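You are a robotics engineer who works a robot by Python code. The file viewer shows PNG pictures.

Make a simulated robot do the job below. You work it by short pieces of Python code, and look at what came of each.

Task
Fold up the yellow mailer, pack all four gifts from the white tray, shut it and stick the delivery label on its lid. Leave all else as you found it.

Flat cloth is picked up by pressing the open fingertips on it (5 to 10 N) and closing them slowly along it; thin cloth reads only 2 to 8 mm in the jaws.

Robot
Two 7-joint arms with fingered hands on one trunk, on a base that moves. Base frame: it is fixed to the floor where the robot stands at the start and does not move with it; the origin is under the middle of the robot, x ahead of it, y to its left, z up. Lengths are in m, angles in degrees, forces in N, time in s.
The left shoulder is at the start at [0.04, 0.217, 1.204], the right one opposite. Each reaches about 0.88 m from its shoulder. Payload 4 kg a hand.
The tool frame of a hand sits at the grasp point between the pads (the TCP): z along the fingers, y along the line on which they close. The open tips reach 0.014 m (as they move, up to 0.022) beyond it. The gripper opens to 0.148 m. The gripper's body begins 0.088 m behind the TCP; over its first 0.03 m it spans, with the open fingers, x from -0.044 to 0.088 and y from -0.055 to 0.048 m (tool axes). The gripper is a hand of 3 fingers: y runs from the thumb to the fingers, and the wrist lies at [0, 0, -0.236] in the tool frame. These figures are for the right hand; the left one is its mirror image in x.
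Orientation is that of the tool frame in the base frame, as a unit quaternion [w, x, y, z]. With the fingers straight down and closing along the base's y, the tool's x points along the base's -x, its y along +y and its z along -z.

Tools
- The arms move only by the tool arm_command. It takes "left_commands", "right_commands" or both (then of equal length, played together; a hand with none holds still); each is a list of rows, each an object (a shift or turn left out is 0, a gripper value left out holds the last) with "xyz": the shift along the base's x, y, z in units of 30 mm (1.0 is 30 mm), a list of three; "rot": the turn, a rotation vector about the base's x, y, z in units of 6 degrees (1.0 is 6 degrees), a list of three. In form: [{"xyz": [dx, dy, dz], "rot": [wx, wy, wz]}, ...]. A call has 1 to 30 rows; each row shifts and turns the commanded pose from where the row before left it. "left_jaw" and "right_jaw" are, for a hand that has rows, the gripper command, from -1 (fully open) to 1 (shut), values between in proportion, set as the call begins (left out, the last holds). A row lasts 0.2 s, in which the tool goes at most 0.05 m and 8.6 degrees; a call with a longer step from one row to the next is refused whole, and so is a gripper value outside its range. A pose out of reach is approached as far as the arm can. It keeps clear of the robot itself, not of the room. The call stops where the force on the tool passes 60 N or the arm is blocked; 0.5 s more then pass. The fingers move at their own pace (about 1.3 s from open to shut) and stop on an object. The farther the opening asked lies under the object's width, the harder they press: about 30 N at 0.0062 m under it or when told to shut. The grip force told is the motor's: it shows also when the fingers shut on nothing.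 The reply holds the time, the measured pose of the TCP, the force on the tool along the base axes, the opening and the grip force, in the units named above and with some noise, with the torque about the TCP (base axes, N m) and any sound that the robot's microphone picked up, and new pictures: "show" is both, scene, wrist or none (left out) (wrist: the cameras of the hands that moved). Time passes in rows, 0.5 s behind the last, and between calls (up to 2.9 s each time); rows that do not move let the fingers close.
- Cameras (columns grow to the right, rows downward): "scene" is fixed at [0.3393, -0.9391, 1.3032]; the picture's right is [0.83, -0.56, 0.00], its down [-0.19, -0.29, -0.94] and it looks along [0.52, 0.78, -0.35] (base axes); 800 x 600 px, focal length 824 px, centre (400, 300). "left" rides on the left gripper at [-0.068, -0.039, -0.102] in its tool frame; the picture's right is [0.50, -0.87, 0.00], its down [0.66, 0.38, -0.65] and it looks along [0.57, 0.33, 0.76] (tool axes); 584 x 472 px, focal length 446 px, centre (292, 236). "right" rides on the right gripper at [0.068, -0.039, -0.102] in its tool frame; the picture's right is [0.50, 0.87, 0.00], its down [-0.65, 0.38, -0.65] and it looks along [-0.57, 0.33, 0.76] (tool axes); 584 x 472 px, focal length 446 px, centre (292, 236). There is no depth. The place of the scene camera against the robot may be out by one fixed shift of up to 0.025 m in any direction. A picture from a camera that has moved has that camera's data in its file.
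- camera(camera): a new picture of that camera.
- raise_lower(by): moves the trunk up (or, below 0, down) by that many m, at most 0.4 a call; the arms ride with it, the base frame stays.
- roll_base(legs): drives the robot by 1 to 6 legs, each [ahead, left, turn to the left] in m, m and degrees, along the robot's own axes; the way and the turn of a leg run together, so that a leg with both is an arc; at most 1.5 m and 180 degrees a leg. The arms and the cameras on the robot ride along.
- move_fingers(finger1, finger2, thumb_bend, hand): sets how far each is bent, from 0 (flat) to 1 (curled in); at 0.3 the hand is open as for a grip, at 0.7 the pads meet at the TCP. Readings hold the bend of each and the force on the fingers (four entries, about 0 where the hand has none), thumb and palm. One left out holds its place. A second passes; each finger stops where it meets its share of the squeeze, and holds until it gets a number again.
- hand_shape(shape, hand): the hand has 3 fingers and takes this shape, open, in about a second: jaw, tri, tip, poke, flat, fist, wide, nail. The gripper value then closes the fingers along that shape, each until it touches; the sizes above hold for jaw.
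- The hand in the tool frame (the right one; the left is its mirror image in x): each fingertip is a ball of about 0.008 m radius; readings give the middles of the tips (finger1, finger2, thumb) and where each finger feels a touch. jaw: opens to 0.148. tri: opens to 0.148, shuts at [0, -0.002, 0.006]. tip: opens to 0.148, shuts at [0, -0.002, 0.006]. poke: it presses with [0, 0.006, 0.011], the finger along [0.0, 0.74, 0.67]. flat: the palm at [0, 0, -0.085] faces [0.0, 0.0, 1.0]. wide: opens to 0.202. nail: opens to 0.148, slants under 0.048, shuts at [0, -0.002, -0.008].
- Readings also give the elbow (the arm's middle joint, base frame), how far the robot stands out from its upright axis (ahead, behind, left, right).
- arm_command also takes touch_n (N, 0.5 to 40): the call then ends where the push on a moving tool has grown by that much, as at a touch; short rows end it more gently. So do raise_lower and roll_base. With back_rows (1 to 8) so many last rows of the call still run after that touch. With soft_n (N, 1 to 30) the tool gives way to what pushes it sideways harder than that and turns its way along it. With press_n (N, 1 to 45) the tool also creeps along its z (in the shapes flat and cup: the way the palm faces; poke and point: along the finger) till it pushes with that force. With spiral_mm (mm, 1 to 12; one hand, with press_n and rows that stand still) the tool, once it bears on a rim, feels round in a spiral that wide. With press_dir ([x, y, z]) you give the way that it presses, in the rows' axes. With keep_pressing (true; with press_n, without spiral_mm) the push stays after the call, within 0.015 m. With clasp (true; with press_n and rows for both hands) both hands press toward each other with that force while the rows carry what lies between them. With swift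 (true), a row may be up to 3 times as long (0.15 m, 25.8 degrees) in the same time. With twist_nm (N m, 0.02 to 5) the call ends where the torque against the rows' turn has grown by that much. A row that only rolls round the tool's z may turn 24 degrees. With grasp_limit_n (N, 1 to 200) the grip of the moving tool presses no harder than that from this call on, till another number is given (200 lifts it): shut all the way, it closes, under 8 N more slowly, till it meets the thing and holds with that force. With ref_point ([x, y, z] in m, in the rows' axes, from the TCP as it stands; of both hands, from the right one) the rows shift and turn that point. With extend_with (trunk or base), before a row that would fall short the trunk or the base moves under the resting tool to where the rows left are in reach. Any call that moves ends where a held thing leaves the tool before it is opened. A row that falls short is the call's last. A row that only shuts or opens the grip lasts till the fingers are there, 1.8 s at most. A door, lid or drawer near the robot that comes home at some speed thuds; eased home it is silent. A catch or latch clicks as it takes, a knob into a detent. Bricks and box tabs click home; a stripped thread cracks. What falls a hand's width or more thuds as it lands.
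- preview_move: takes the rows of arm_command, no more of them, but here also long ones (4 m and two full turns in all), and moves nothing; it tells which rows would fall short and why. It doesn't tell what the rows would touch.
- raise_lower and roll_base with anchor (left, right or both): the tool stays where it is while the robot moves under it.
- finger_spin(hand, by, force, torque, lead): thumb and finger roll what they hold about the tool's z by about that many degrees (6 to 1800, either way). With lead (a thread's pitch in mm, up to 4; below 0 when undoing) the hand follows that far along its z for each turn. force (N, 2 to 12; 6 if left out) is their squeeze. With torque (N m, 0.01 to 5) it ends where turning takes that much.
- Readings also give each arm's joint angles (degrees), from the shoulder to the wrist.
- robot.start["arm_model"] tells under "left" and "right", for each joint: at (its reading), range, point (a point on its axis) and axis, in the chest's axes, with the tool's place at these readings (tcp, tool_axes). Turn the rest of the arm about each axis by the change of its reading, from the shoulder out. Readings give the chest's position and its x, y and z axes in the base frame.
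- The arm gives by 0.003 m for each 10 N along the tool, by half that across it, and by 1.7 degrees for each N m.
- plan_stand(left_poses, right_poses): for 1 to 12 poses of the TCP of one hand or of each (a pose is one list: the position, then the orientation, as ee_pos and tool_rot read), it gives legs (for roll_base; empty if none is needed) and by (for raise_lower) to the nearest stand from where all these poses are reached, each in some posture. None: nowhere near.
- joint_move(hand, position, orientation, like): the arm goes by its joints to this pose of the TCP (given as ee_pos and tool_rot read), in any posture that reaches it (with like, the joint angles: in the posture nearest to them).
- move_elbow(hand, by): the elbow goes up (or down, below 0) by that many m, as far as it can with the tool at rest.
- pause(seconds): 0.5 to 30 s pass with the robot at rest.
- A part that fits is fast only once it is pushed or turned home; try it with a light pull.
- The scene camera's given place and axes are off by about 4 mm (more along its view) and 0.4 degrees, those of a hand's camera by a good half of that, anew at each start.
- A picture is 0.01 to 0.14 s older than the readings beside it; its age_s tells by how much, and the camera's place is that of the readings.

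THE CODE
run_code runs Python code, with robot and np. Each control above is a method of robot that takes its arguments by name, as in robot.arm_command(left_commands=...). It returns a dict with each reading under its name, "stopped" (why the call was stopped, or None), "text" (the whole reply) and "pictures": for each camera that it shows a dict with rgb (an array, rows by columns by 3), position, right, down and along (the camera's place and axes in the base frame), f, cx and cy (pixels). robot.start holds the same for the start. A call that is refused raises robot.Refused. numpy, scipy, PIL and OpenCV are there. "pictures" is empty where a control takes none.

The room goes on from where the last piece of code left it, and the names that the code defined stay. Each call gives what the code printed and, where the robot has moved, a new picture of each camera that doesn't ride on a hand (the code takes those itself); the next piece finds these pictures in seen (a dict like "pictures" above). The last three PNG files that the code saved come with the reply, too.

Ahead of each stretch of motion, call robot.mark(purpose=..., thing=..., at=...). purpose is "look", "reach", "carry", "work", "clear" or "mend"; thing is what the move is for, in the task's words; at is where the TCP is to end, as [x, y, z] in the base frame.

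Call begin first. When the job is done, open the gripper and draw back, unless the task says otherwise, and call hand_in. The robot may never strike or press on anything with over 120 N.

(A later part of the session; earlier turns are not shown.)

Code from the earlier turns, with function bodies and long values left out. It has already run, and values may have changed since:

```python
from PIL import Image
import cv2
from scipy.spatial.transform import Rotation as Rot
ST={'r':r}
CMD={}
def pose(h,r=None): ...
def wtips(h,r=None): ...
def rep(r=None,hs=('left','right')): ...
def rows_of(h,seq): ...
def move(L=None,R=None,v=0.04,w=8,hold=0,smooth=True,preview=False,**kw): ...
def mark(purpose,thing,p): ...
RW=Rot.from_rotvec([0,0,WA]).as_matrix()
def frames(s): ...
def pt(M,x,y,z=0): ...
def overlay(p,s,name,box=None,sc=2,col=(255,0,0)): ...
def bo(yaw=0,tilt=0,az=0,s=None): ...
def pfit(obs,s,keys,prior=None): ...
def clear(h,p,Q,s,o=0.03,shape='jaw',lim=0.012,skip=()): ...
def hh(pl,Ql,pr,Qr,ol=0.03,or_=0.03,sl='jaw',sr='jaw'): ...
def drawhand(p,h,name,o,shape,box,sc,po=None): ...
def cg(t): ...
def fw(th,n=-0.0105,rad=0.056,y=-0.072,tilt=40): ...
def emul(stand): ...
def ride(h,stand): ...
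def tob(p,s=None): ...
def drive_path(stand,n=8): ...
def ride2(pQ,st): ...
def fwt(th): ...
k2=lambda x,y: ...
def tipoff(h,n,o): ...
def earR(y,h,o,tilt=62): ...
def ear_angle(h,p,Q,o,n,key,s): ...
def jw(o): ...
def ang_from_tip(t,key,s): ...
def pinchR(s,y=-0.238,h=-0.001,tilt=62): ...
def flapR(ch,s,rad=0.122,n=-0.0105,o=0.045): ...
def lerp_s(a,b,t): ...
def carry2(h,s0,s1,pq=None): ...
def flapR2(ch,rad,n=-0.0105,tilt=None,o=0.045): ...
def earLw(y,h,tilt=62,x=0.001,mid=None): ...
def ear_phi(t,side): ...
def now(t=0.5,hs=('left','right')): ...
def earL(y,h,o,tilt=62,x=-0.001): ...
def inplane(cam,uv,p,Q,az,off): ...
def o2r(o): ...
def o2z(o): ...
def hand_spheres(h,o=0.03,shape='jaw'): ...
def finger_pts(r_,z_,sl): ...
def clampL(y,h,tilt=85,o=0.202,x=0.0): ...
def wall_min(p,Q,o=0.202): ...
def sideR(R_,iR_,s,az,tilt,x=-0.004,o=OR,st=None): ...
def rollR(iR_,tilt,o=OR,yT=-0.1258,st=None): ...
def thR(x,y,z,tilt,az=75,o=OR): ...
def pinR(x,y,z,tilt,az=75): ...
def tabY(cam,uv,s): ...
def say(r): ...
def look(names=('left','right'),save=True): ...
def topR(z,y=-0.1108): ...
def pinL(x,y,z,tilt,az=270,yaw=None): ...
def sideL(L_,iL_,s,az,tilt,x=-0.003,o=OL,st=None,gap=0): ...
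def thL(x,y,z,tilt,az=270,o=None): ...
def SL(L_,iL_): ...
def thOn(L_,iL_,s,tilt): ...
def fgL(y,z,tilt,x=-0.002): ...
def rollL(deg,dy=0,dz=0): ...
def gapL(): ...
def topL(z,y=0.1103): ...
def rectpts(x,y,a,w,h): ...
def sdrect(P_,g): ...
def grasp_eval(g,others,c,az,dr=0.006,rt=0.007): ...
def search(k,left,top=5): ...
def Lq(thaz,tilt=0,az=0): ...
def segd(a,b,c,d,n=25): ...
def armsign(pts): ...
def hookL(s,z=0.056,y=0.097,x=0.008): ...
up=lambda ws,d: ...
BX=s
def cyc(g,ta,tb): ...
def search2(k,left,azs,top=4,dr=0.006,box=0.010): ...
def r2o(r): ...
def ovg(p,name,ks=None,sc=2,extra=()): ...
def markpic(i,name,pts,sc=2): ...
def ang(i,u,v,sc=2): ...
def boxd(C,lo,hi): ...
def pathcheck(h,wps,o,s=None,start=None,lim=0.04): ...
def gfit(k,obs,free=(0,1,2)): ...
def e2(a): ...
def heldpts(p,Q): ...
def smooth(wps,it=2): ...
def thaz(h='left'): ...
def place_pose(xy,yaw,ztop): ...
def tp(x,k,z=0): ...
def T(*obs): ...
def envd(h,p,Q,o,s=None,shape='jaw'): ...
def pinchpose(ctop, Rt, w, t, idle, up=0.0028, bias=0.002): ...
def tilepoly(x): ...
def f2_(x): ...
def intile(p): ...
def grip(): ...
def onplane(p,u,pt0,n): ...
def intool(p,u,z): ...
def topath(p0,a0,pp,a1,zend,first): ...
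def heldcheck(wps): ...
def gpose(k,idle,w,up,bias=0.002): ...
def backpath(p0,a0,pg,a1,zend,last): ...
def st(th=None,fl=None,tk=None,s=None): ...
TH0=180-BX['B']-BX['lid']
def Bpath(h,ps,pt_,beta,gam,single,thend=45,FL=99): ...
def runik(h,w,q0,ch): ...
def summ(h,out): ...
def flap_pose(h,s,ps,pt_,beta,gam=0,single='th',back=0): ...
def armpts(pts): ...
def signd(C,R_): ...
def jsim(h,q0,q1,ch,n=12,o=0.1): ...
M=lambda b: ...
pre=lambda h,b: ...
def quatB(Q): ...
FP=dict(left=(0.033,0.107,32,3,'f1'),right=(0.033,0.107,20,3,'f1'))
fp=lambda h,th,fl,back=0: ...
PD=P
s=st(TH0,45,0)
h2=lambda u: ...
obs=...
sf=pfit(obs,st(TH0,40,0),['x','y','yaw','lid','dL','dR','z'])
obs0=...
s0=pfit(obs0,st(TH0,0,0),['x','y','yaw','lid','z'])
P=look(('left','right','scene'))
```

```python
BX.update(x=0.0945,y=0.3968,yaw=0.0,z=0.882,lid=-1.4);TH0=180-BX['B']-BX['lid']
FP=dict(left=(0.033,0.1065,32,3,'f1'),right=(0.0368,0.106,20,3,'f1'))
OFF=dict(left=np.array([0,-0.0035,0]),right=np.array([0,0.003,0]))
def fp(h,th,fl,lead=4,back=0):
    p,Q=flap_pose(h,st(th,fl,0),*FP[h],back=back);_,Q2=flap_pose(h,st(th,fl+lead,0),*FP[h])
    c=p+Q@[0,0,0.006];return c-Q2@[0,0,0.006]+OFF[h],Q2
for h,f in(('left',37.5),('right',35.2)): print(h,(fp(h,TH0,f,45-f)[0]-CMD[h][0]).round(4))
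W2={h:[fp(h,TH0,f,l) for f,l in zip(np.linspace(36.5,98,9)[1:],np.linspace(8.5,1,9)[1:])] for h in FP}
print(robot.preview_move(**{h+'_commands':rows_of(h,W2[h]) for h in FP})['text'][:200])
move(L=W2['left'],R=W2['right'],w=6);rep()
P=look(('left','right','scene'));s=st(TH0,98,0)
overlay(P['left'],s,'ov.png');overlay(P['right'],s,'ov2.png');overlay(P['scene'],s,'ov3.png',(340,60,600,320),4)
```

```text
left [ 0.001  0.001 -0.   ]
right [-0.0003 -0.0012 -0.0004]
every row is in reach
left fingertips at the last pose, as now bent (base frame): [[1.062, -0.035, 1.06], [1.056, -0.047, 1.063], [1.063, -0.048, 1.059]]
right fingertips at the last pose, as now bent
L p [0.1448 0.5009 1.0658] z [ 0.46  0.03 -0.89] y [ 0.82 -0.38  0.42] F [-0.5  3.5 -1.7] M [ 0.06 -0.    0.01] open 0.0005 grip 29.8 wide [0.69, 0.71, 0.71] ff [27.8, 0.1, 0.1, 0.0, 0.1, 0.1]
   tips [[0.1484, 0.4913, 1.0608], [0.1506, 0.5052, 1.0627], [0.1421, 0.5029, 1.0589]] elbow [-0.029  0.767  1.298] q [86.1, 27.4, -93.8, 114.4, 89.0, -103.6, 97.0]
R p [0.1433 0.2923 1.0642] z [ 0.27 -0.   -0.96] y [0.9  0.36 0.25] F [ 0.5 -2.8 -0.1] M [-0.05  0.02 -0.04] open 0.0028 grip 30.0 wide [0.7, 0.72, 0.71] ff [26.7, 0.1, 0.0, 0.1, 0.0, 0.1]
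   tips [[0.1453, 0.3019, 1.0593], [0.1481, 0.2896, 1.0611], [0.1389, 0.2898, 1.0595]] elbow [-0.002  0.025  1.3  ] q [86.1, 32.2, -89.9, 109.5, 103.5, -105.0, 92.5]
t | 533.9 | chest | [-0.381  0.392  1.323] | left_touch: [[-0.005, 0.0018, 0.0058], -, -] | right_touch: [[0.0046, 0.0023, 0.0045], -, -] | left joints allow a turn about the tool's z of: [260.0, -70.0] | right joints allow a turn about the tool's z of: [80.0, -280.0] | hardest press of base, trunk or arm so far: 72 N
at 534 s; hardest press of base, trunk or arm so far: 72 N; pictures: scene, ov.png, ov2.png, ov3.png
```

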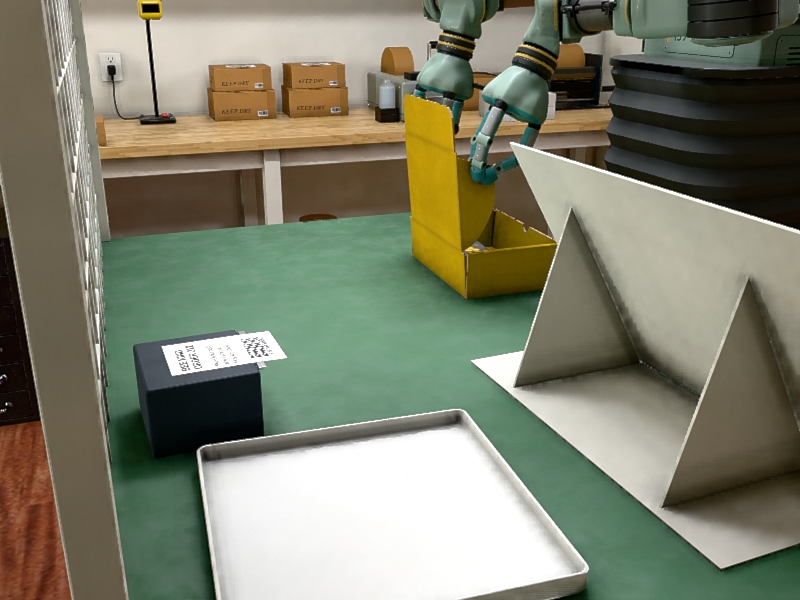

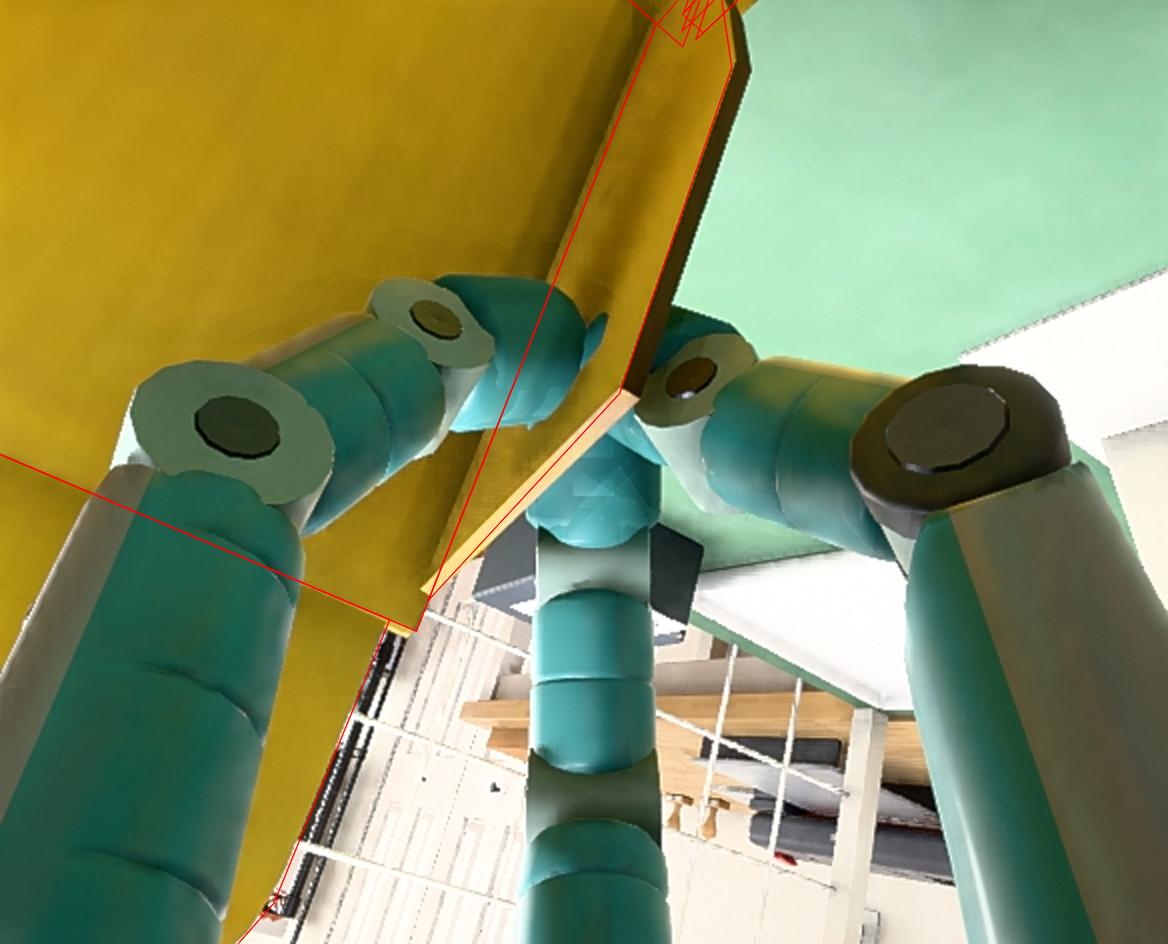

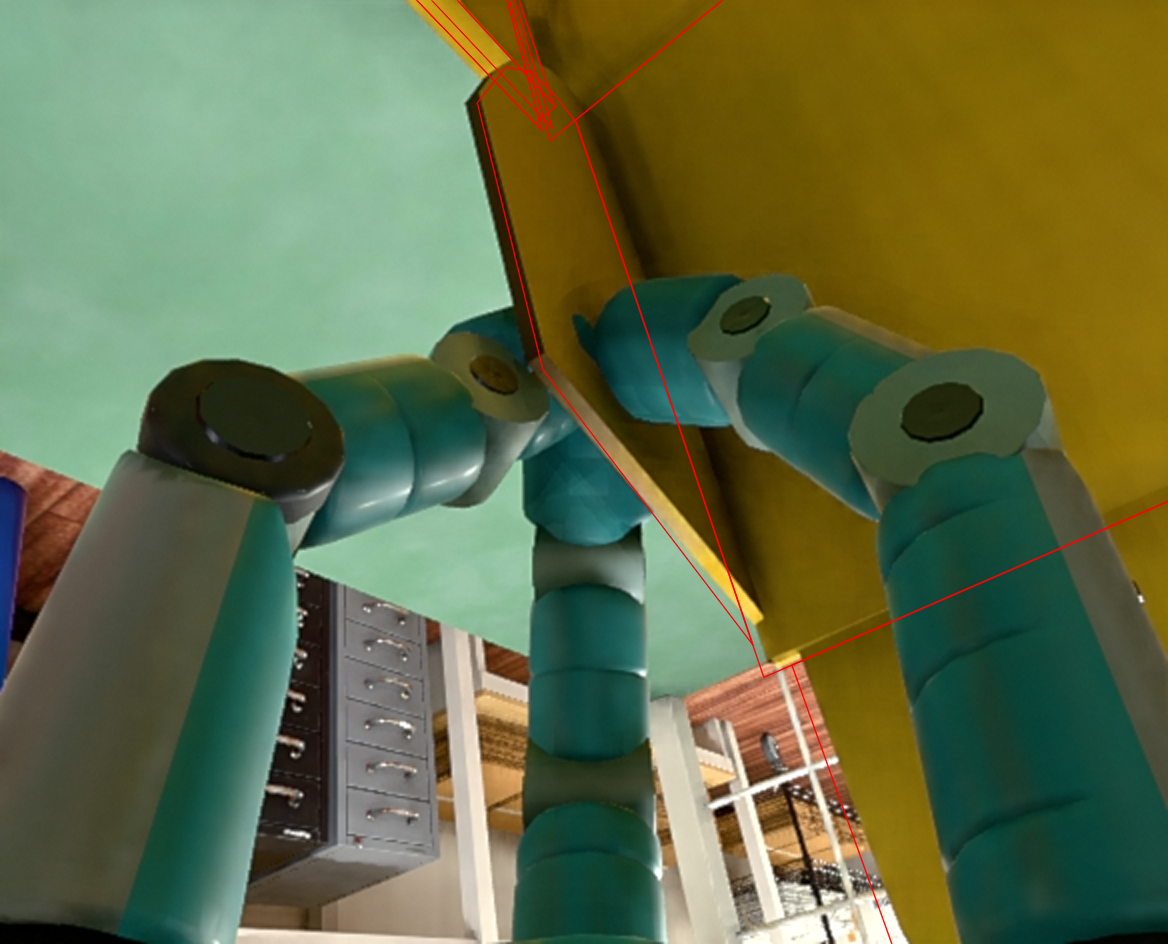

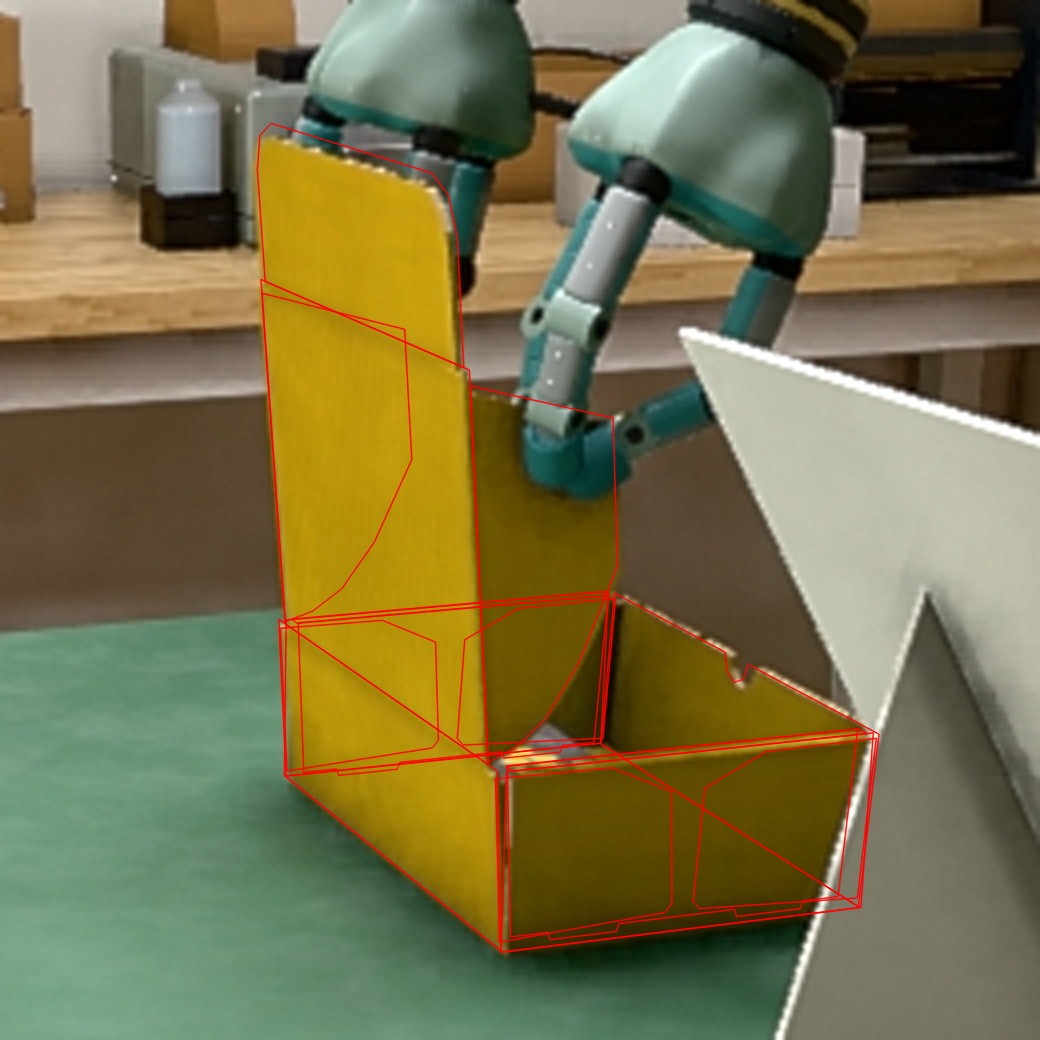

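```python
W3={h:[fp(h,t,f,1) for t,f in zip(np.linspace(TH0,62,6)[1:],(99,100,100,100,100))] for h in FP}
W4={h:[fp(h,t,f,1) for t,f in zip(np.linspace(62,43,4)[1:],(99,98,97))] for h in FP}
print(robot.preview_move(**{h+'_commands':rows_of(h,W3[h]+W4[h]) for h in FP})['text'][:200])
mark('work','lid of the mailer',W4['right'][-1][0])
move(L=W3['left'],R=W3['right'],w=5);rep()
P=look(('left','right','scene'));s=st(62,98,0)
overlay(P['left'],s,'ov.png');overlay(P['right'],s,'ov2.png');overlay(P['scene'],s,'ov3.png',(380,60,640,320),4)
```

```text
every row is in reach
left fingertips at the last pose, as now bent (base frame): [[1.134, -0.054, 1.0], [1.132, -0.067, 1.004], [1.134, -0.066, 0.995]]
right fingertips at the last pose, as now bent 
L p [0.0881 0.5013 1.0322] z [ 0.86  0.05 -0.5 ] y [ 0.49 -0.35  0.8 ] F [0.6 3.5 0.9] M [-0.01  0.01  0.04] open 0.0005 grip 29.9 wide [0.69, 0.71, 0.71] ff [27.6, 0.0, 0.0, 0.0, 0.0, 0.0]
   tips [[0.0941, 0.4919, 1.0301], [0.0945, 0.5059, 1.0326], [0.0894, 0.5033, 1.0249]] elbow [-0.041  0.753  1.204] q [71.6, 24.6, -110.1, 134.4, 55.6, -138.1, 139.8]
R p [0.0856 0.2951 1.0309] z [ 0.75 -0.01 -0.66] y [0.63 0.33 0.7 ] F [-2.1 -2.9  6.5] M [-0.05 -0.03 -0.04] open 0.0032 grip 30.0 wide [0.7, 0.72, 0.7] ff [28.1, 0.1, 0.1, 0.0, 0.1, 0.1]
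   tips [[0.0902, 0.3046, 1.028], [0.0912, 0.2922, 1.0308], [0.0856, 0.293, 1.0249]] elbow [-0.011  0.034  1.231] q [75.9, 30.4, -105.7, 137.7, 67.3, -130.4, 138.3]
t | 536.1 | chest | [-0.383  0.392  1.318] | left_touch: [[-0.0044, 0.0023, 0.0062], -, -] | right_touch: [[0.0053, 0.002, 0.0042], -, -] | left joints allow a turn about the tool's z of: [340.0, -140.0] | right joints allow a turn about the tool's z of: [130.0, -330.0] | hardest press of base, trunk or arm so far: 72 N
at 536 s; hardest press of base, trunk or arm so far: 72 N; pictures: scene, ov.png, ov2.png, ov3.png
```

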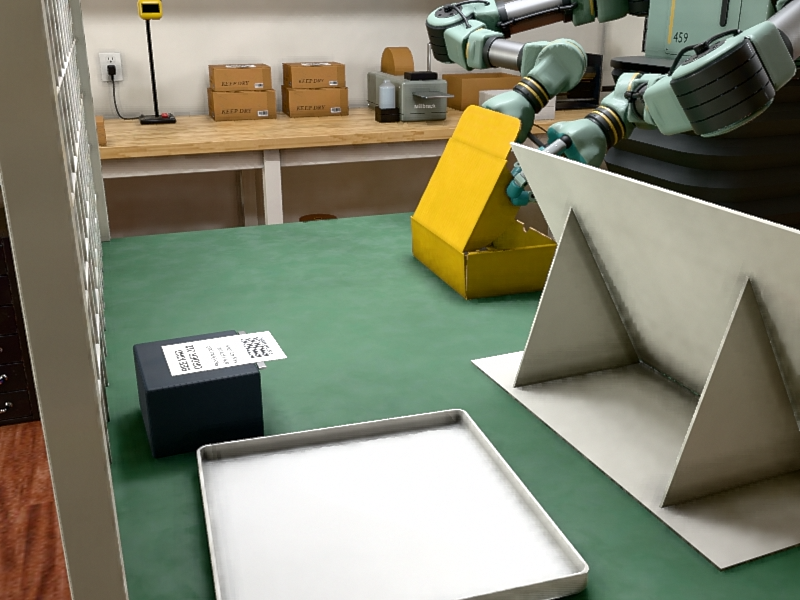

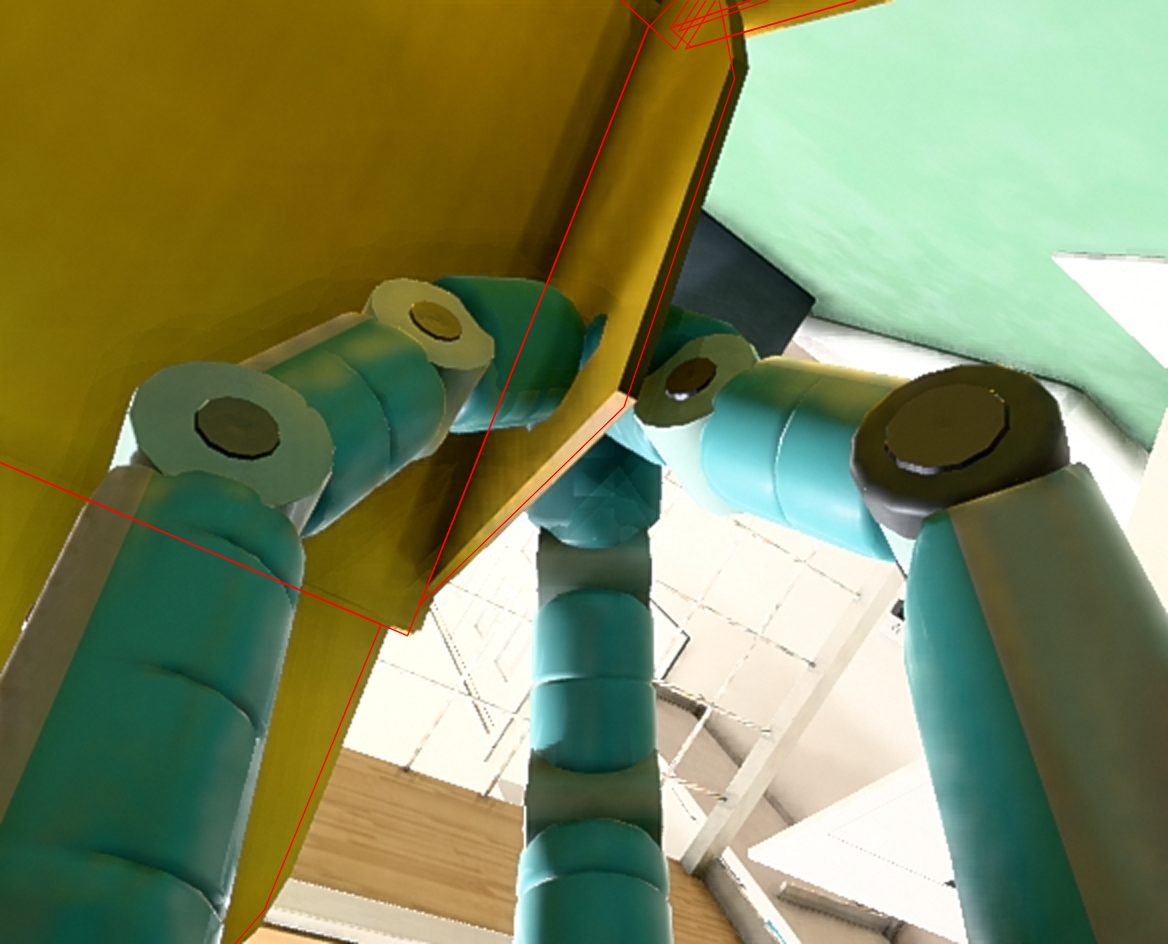

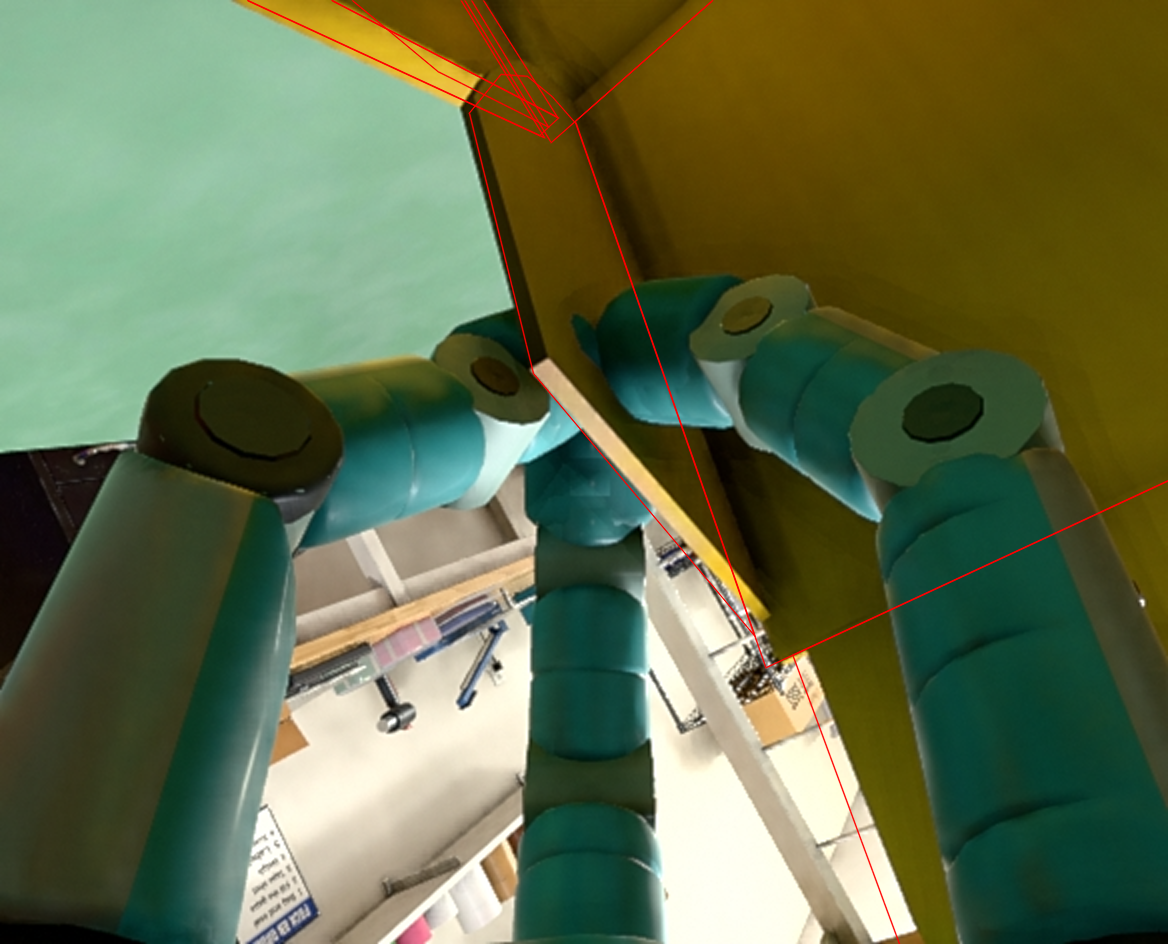

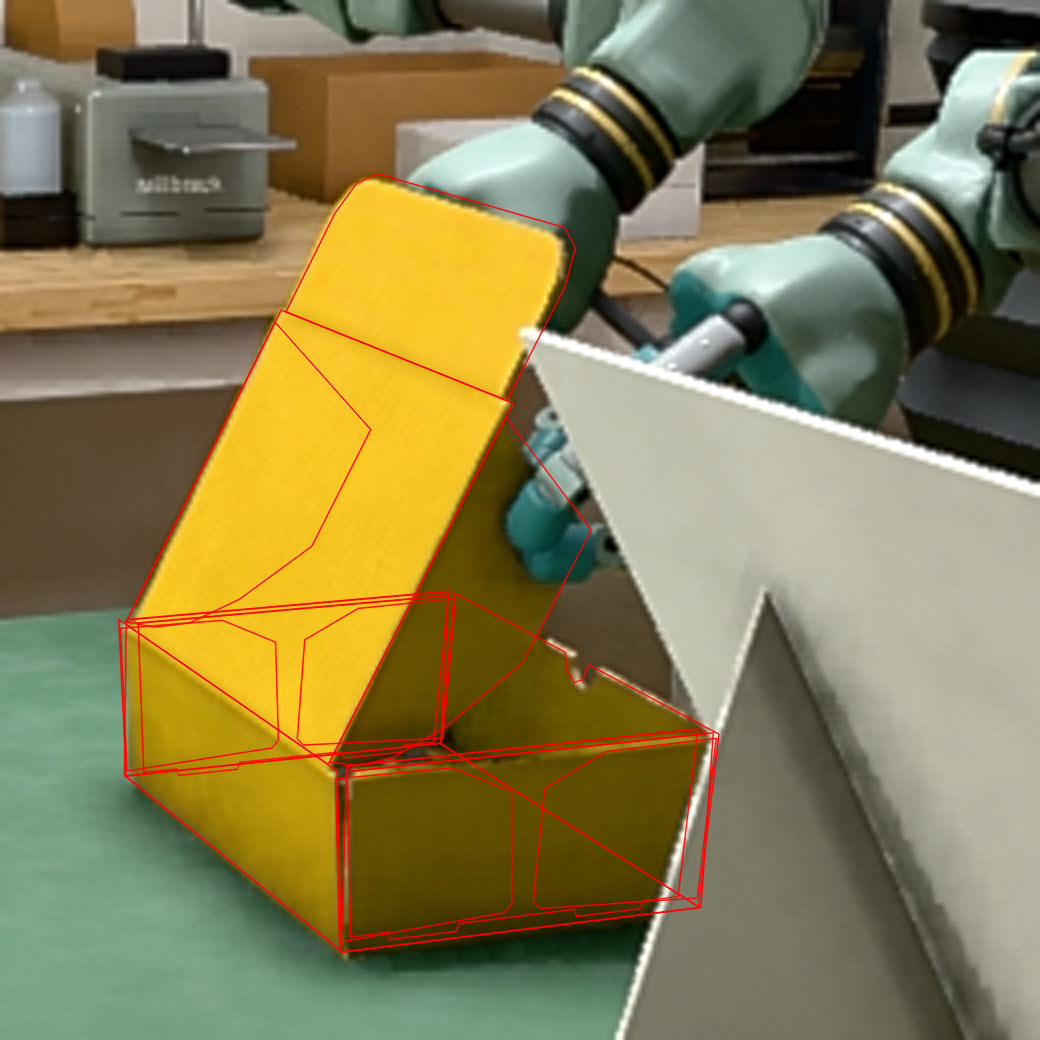

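```python
now(0.5)
for h in FP: print(h,(np.array(ST['r'][h+'_mean force'])@RW).round(2),(pose(h)[0]-CMD[h][0]).round(4))
P=look(('left','right','scene'))
def bright(p,box,sc,name,g=0.6):
    x0,y0,x1,y1=box;im=(255*(p['rgb'][y0:y1,x0:x1]/255.)**g).astype(np.uint8);Image.fromarray(cv2.resize(im,None,fx=sc,fy=sc,interpolation=cv2.INTER_CUBIC)).save(name)
bright(P['right'],(150,0,370,130),5,'c.png');bright(P['scene'],(440,200,570,300),8,'c2.png',0.7);bright(P['left'],(270,0,470,100),5,'c3.png')
```

```text
L p [0.088  0.5013 1.0321] z [ 0.87  0.05 -0.5 ] y [ 0.48 -0.35  0.8 ] F [-0.4  3.2 -0.3] M [-0.01 -0.02  0.07] open 0.0005 grip 30.1 wide [0.69, 0.71, 0.71] ff [27.5, 0.0, 0.0, 0.1, 0.0, 0.0]
   tips [[0.094, 0.4919, 1.03], [0.0944, 0.5059, 1.0325], [0.0893, 0.5032, 1.0248]] elbow [-0.042  0.751  1.201] q [71.6, 24.5, -110.1, 134.4, 55.5, -138.2, 139.9]
R p [0.0855 0.2951 1.0308] z [ 0.75 -0.01 -0.66] y [0.63 0.33 0.7 ] F [-2.3 -3.6  5.6] M [-0.05 -0.03 -0.02] open 0.0032 grip 30.1 wide [0.7, 0.72, 0.7] ff [28.1, 0.1, 0.0, 0.0, 0.0, 0.0]
   tips [[0.0901, 0.3047, 1.0279], [0.0911, 0.2923, 1.0307], [0.0855, 0.2931, 1.0248]] elbow [-0.011  0.034  1.231] q [75.9, 30.4, -105.8, 137.7, 67.2, -130.5, 138.4]
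t | 536.6 | chest | [-0.383  0.392  1.318] | left_mean force: [-0.81, -3.14, 0.57] | left_touch: [[-0.0047, 0.0017, 0.006], -, -] | right_mean force: [2.96, 3.0, 5.42] | right_touch: [[0.0055, 0.0023, 0.005], -, -] | hardest press of base, trunk or arm so far: 72 N
left [0.02 3.24 0.57] [ 0.      0.0041 -0.0007]
right [-2.14 -3.63  5.42] [-0.0001 -0.0012 -0.0007]
at 537 s; hardest press of base, trunk or arm so far: 72 N; pictures: scene, c.png, c2.png, c3.png
```

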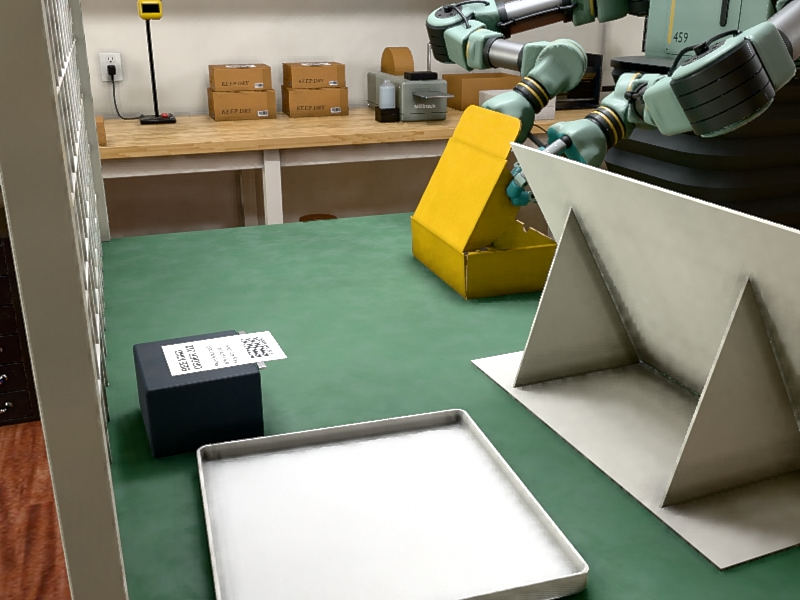

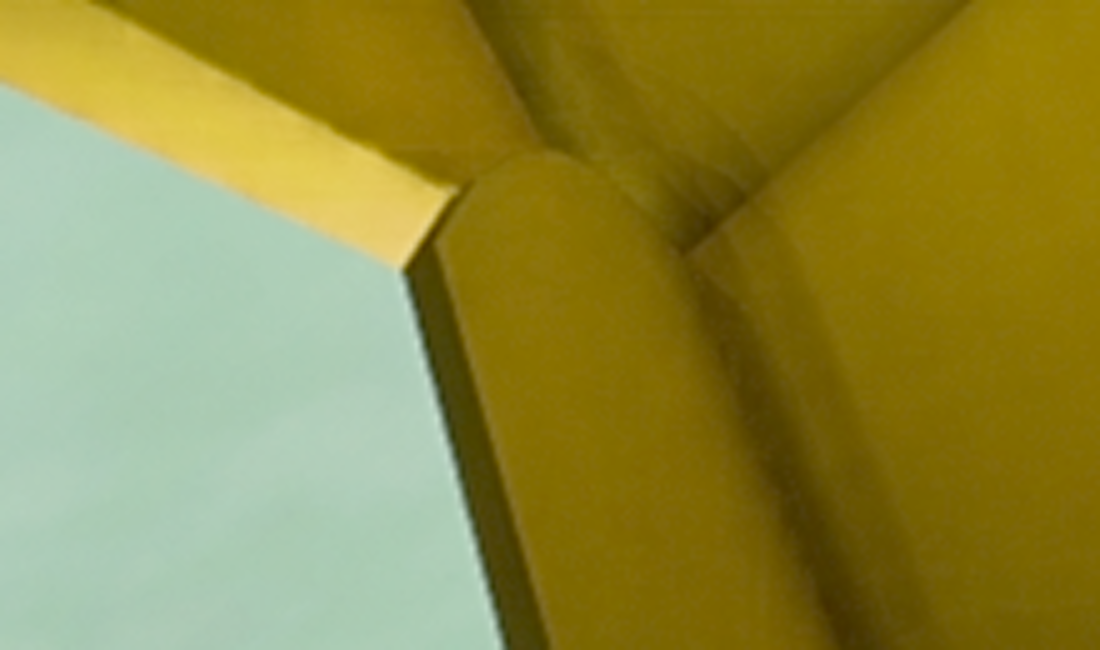

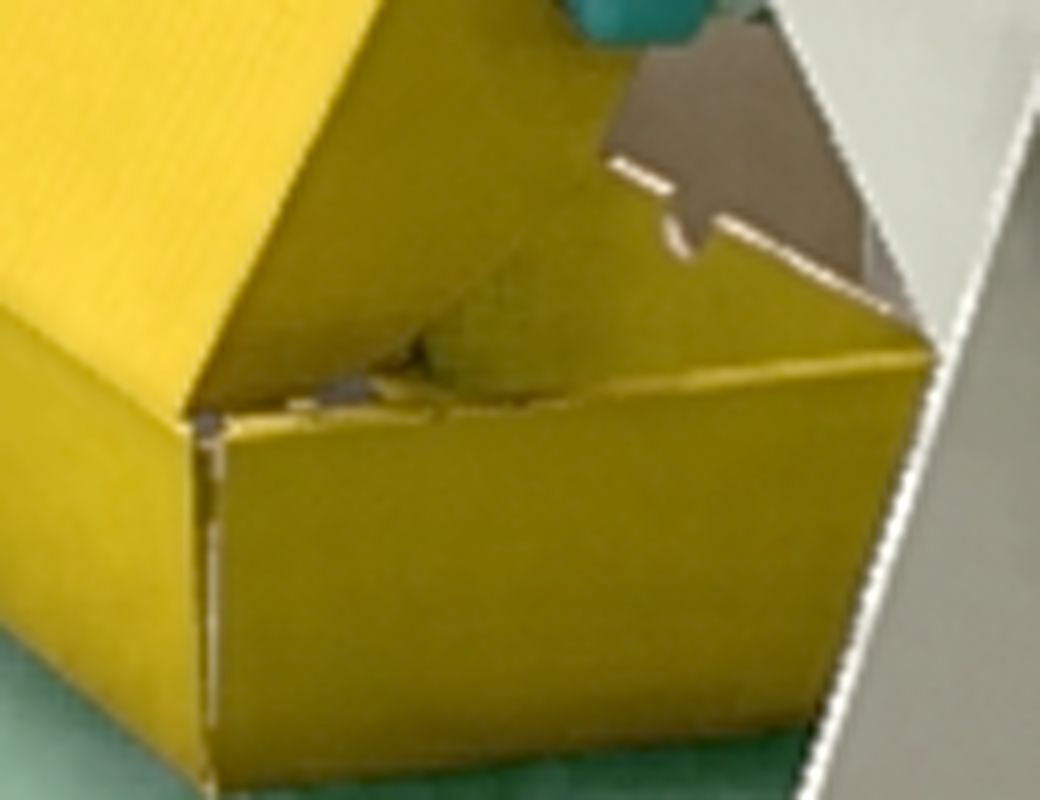

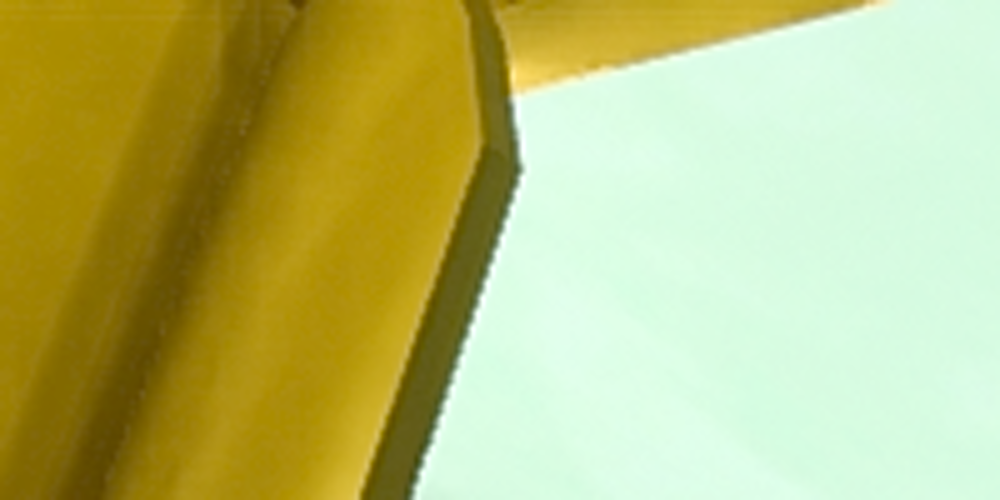

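```python
OFF['right']=np.array([-0.0005,0.003,0.001])
W4={h:[fp(h,t,f,1) for t,f in zip(np.linspace(62,43,4)[1:],(100,99,98))] for h in FP}
move(L=W4['left'],R=W4['right'],w=4,hold=0,touch_n=7);rep()
P=look(('left','right','scene'));s=st(43,97,0)
overlay(P['left'],s,'ov.png');overlay(P['right'],s,'ov2.png');bright(P['scene'],(400,110,620,310),5,'c2.png',0.7)
```

```text
L p [0.0644 0.5013 1.0019] z [ 0.98  0.03 -0.19] y [ 0.19 -0.38  0.91] F [0.1 2.9 0.6] M [-0.01  0.01  0.09] open 0.0005 grip 29.6 wide [0.69, 0.71, 0.71] ff [27.1, 0.0, 0.0, 0.0, 0.0, 0.1]
   tips [[0.0709, 0.4916, 1.0017], [0.0705, 0.5057, 1.0045], [0.0681, 0.5034, 0.9955]] elbow [-0.083  0.75   1.122] q [57.2, 24.0, -118.8, 126.8, 24.7, -145.9, 141.9]
R p [0.0647 0.2948 1.0002] z [ 0.92 -0.01 -0.38] y [0.36 0.35 0.86] F [ 0.4 -3.1  2.3] M [ 0.   -0.01 -0.05] open 0.0032 grip 30.1 wide [0.7, 0.71, 0.7] ff [27.2, 0.1, 0.1, 0.0, 0.1, 0.0]
   tips [[0.0698, 0.3045, 0.9988], [0.0699, 0.2908, 1.0028], [0.0667, 0.2927, 0.9946]] elbow [-0.047  0.039  1.137] q [58.7, 28.5, -113.4, 134.9, 41.8, -149.7, 146.2]
t | 538.8 | chest | [-0.383  0.392  1.319] | left_touch: [[-0.0046, 0.0024, 0.0048], -, -] | right_touch: [[0.0048, 0.0019, 0.0047], -, -] | left joints allow a turn about the tool's z of: [340.0, -140.0] | right joints allow a turn about the tool's z of: [140.0, -360.0] | hardest press of base, trunk or arm so far: 72 N
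at 539 s; hardest press of base, trunk or arm so far: 72 N; pictures: scene, ov.png, ov2.png, c2.png
```

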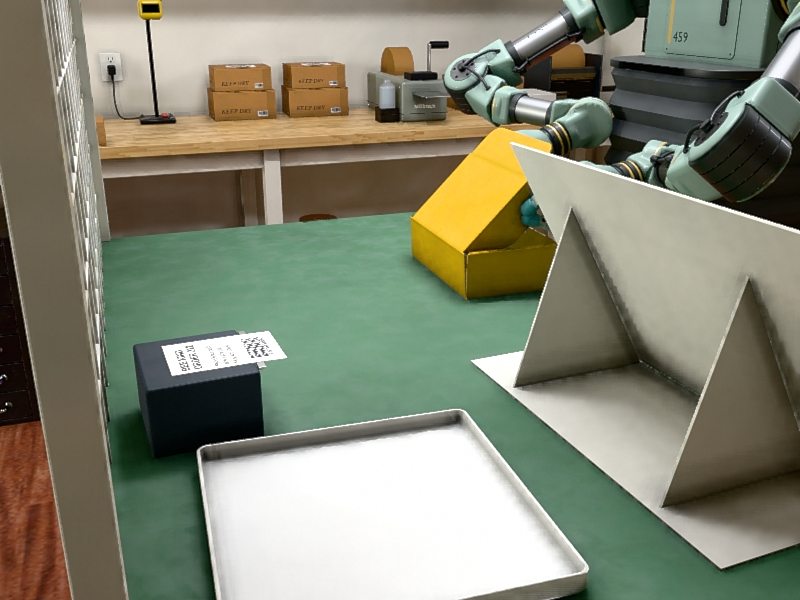

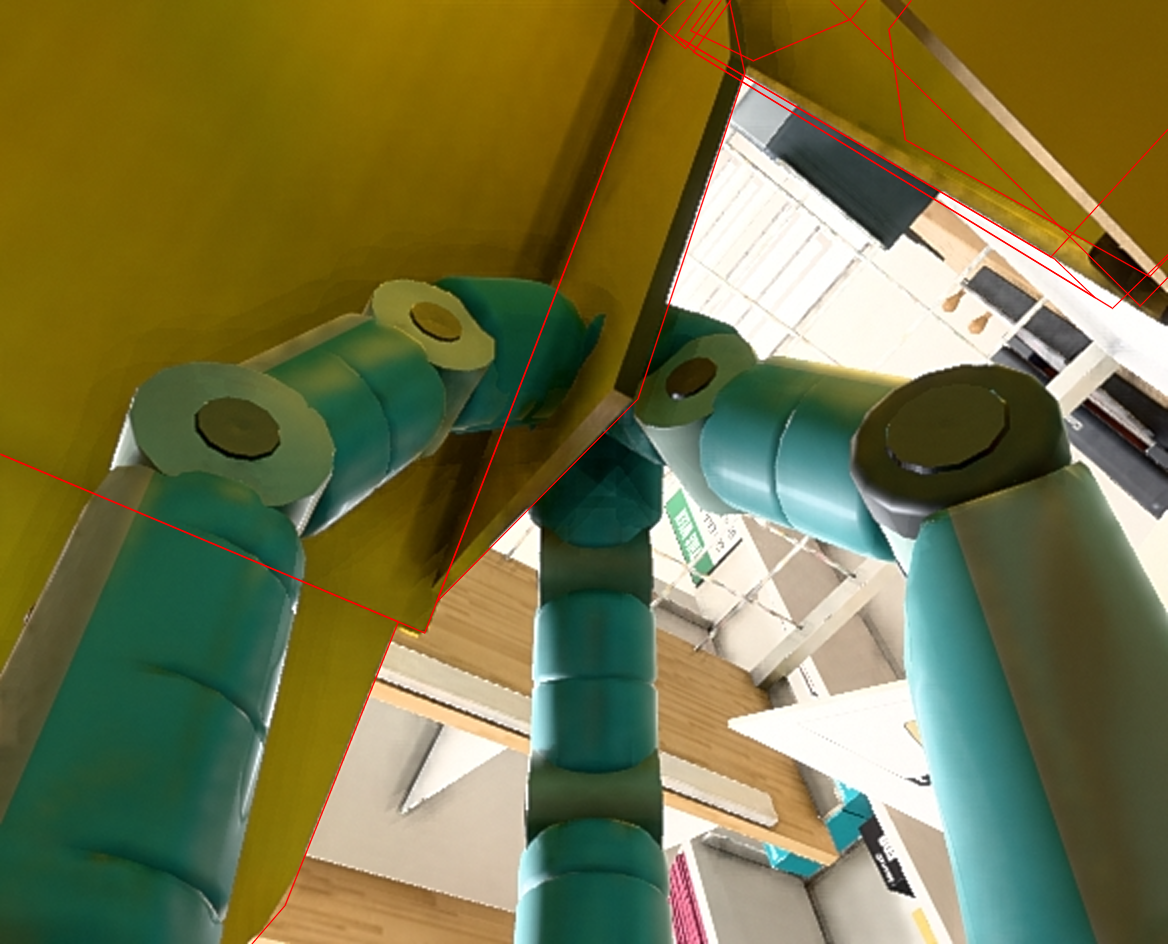

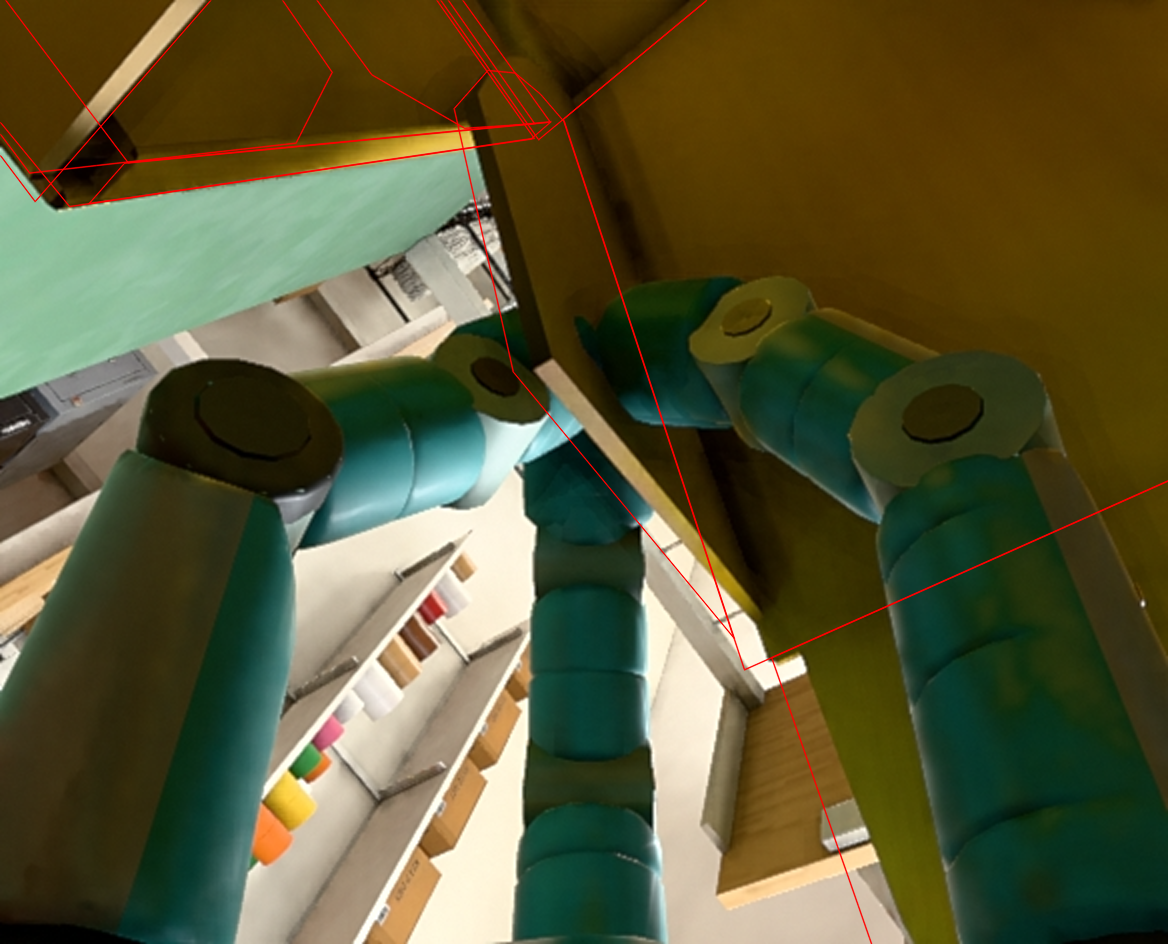

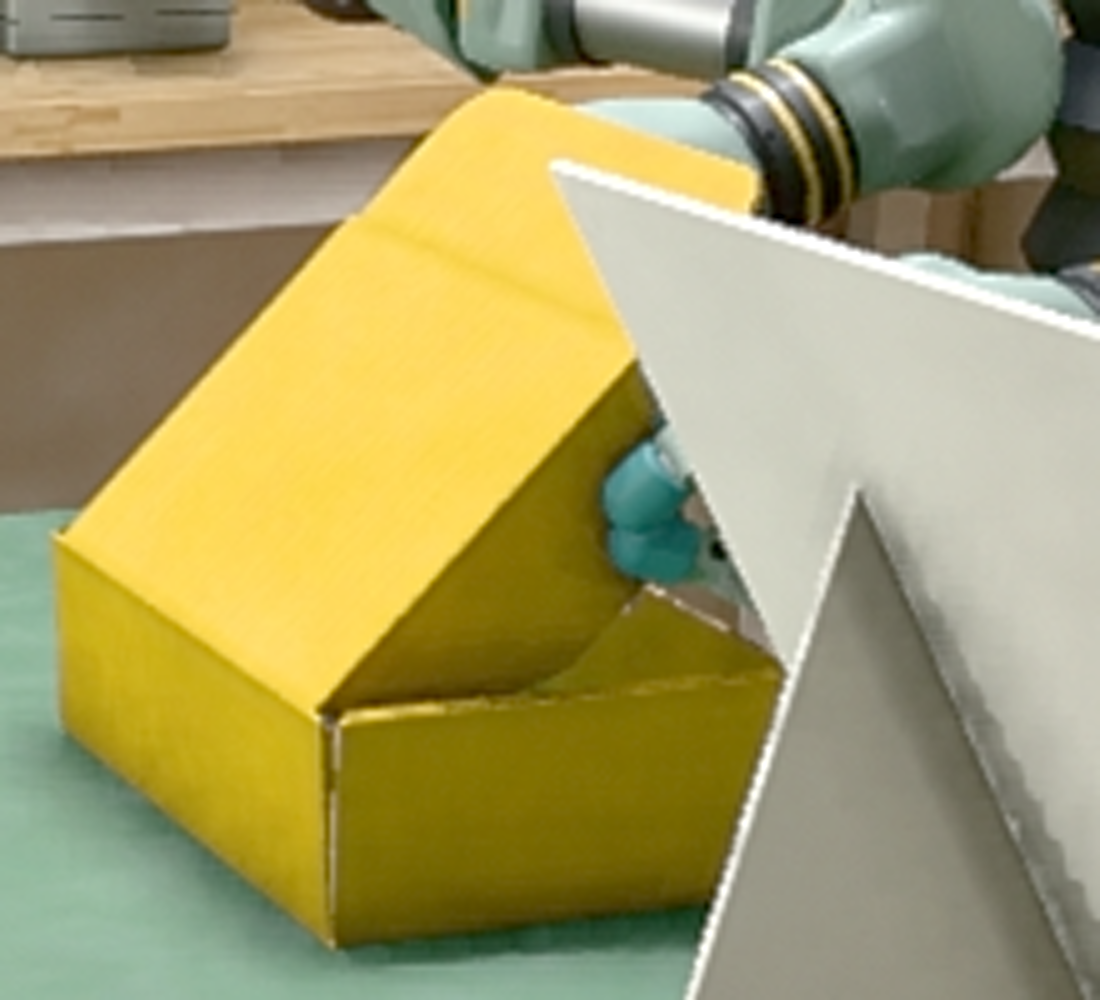

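```python
TH1=39
for th,fl in((43,98),(40,90),(38,90),(36,90)):
    for h in FP:
        p,Q=fp(h,th,fl,1);print(h,th,fl,clear(h,p-OFF[h],Q,st(th,fl,0),0.006,lim=0.016,skip=('dL','dR','lid')),'| open:',clear(h,p-OFF[h],Q,st(th,fl,0),0.035,lim=0.008,skip=('dL','dR')))
W5={h:[fp(h,TH1,89,2)] for h in FP}
print(robot.preview_move(**{h+'_commands':rows_of(h,W5[h]) for h in FP})['text'][:300])
Y0=0.012;OT=0.085
def tuck_pose(th,ph,u,tilt,gap=0,y=Y0,o=OT,s=None):
    M=frames(st(th,89,ph,s))['tuck'];c=pt(M,u,y,-0.0105-gap);Q=bo(-30,tilt,0,s);r_=o2r(o)
    return c-Q@np.array([0.433*r_,-0.25*r_,0.006]),Q
pl_,Ql_=fp('left',TH1,89,2);pl_=pl_-OFF['left']
for ph,u,tl in((0,0.052,0),(20,0.051,4),(40,0.049,8),(60,0.047,12),(66,0.047,13)):
    p,Q=tuck_pose(TH1,ph,u,tl);s=st(TH1,89,ph)
    print(ph,p.round(3),hh(pl_,Ql_,p,Q,0.006,OT),'|R',clear('right',p,Q,s,OT,lim=0.004),'|L',clear('left',pl_,Ql_,s,0.006,lim=0.012,skip=('dL','lid')))
```

```text
left 43 98 sL-th2:7 sL-th1:8 L-th2:8 L-th1:10 F-th2:11 iL-th2:12 eFL-th2:12 iL-th1:13 eFL-th1:13 F-th1:14 | open: sL-th1:2 L-th1:3 L-th2:3 sL-th2:4 F-th2:5 eFL-th2:6 sL-th0:6 F-th1:6 eFL-th1:7 L-th0:8
right 43 98 sR-th1:15 | open: sR-th1:6 R-th1:7 sR-th0:8
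left 40 90 L-th1:11 sL-th1:11 L-th2:11 sL-th2:12 sL-th0:14 F-th2:15 eFL-th1:15 eFL-th2:15 L-th0:15 | open: L-th1:8
right 40 90 sR-th1:13 R-th1:13 sR-th0:14 R-th0:16 | open: 
left 38 90 L-th1:7 sL-th1:8 L-th2:8 sL-th2:10 sL-th0:10 eFL-th1:11 L-th0:11 eFL-th2:12 F-th2:12 iL-th1:14 F-th1:14 iL-th0:15 eFL-th0:16 | open: L-th1:6 L-th0:6 sL-th0:7 sL-th1:7
right 38 90 sR-th1:9 R-th1:9 sR-th0:11 R-th0:11 eFR-th1:13 R-th2:14 F-th1:14 iR-th1:15 sR-th2:15 F-th2:15 eFR-th0:15 eFR-th2:16 iR-th0:16 | open: R-th0:7 sR-th0:7 R-th1:7 sR-thtip:8
left 36 90 L-th1:4 sL-th1:5 sL-th0:7 L-th2:7 L-th0:8 eFL-th1:8 sL-th2:9 eFL-th2:10 F-th2:10 iL-th1:11 eFL-th0:12 F-th1:12 iL-th0:12 iL-th2:16 | open: L-th0:4 sL-th0:5 L-th1:5 sL-thtip:6 L-thtip:7 sL-th1:7
right 36 90 sR-th1:6 R-th1:6 sR-th0:7 R-th0:8 eFR-th1:9 R-th2:11 F-th1:11 eFR-th0:11 iR-th1:12 F-th2:12 eFR-th2:13 iR-th0:13 sR-th2:13 sR-thtip:14 R-thtip:16 | open: R-th0:4 sR-thtip:5 sR-th0:5 R-thtip:5 R-th1:6 eFR-th0:8
every row is in reach
left fingertips at the last pose, as now bent (base frame): [[1.136, -0.06, 0.993], [1.133, -0.072, 0.997], [1.134, -0.072, 0.988]]
right fingertips at the last pose, as now bent (base frame): [[1.188, 0.132, 0.99], [1.189, 0.144, 0.996], [1.192, 0.143, 0.987]]
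0 [0.052 0.409 1.089] f12-f1tip:68 |R tuck-f1tip:0 tuck-thtip:0 tuck-f10:2 tuck-th0:2 |L L-th1:9 sL-th1:9 L-th2:10 sL-th2:11
20 [0.04  0.409 1.076] f12-f1tip:53 |R tuck-f1tip:0 tuck-thtip:0 tuck-f10:3 tuck-th0:3 |L L-th1:9 sL-th1:9 L-th2:10 sL-th2:11
40 [0.036 0.409 1.061] f12-f1tip:37 |R tuck-f1tip:0 tuck-thtip:0 tuck-f10:3 tuck-th0:3 |L L-th1:9 sL-th1:9 L-th2:10 sL-th2:11
60 [0.036 0.409 1.046] f12-f1tip:21 |R tuck-f1tip:1 tuck-thtip:1 tuck-f10:4 tuck-th0:4 |L tuck-f12:9 L-th1:9 sL-th1:9 L-th2:10 sL-th2:11
66 [0.037 0.409 1.041] f12-f1tip:17 |R tuck-f1tip:1 tuck-thtip:1 tuck-f10:4 tuck-th0:4 |L tuck-f12:2 L-th1:9 sL-th1:9 L-th2:10 sL-th2:11
at 539 s; hardest press of base, trunk or arm so far: 72 N; pictures: scene
```

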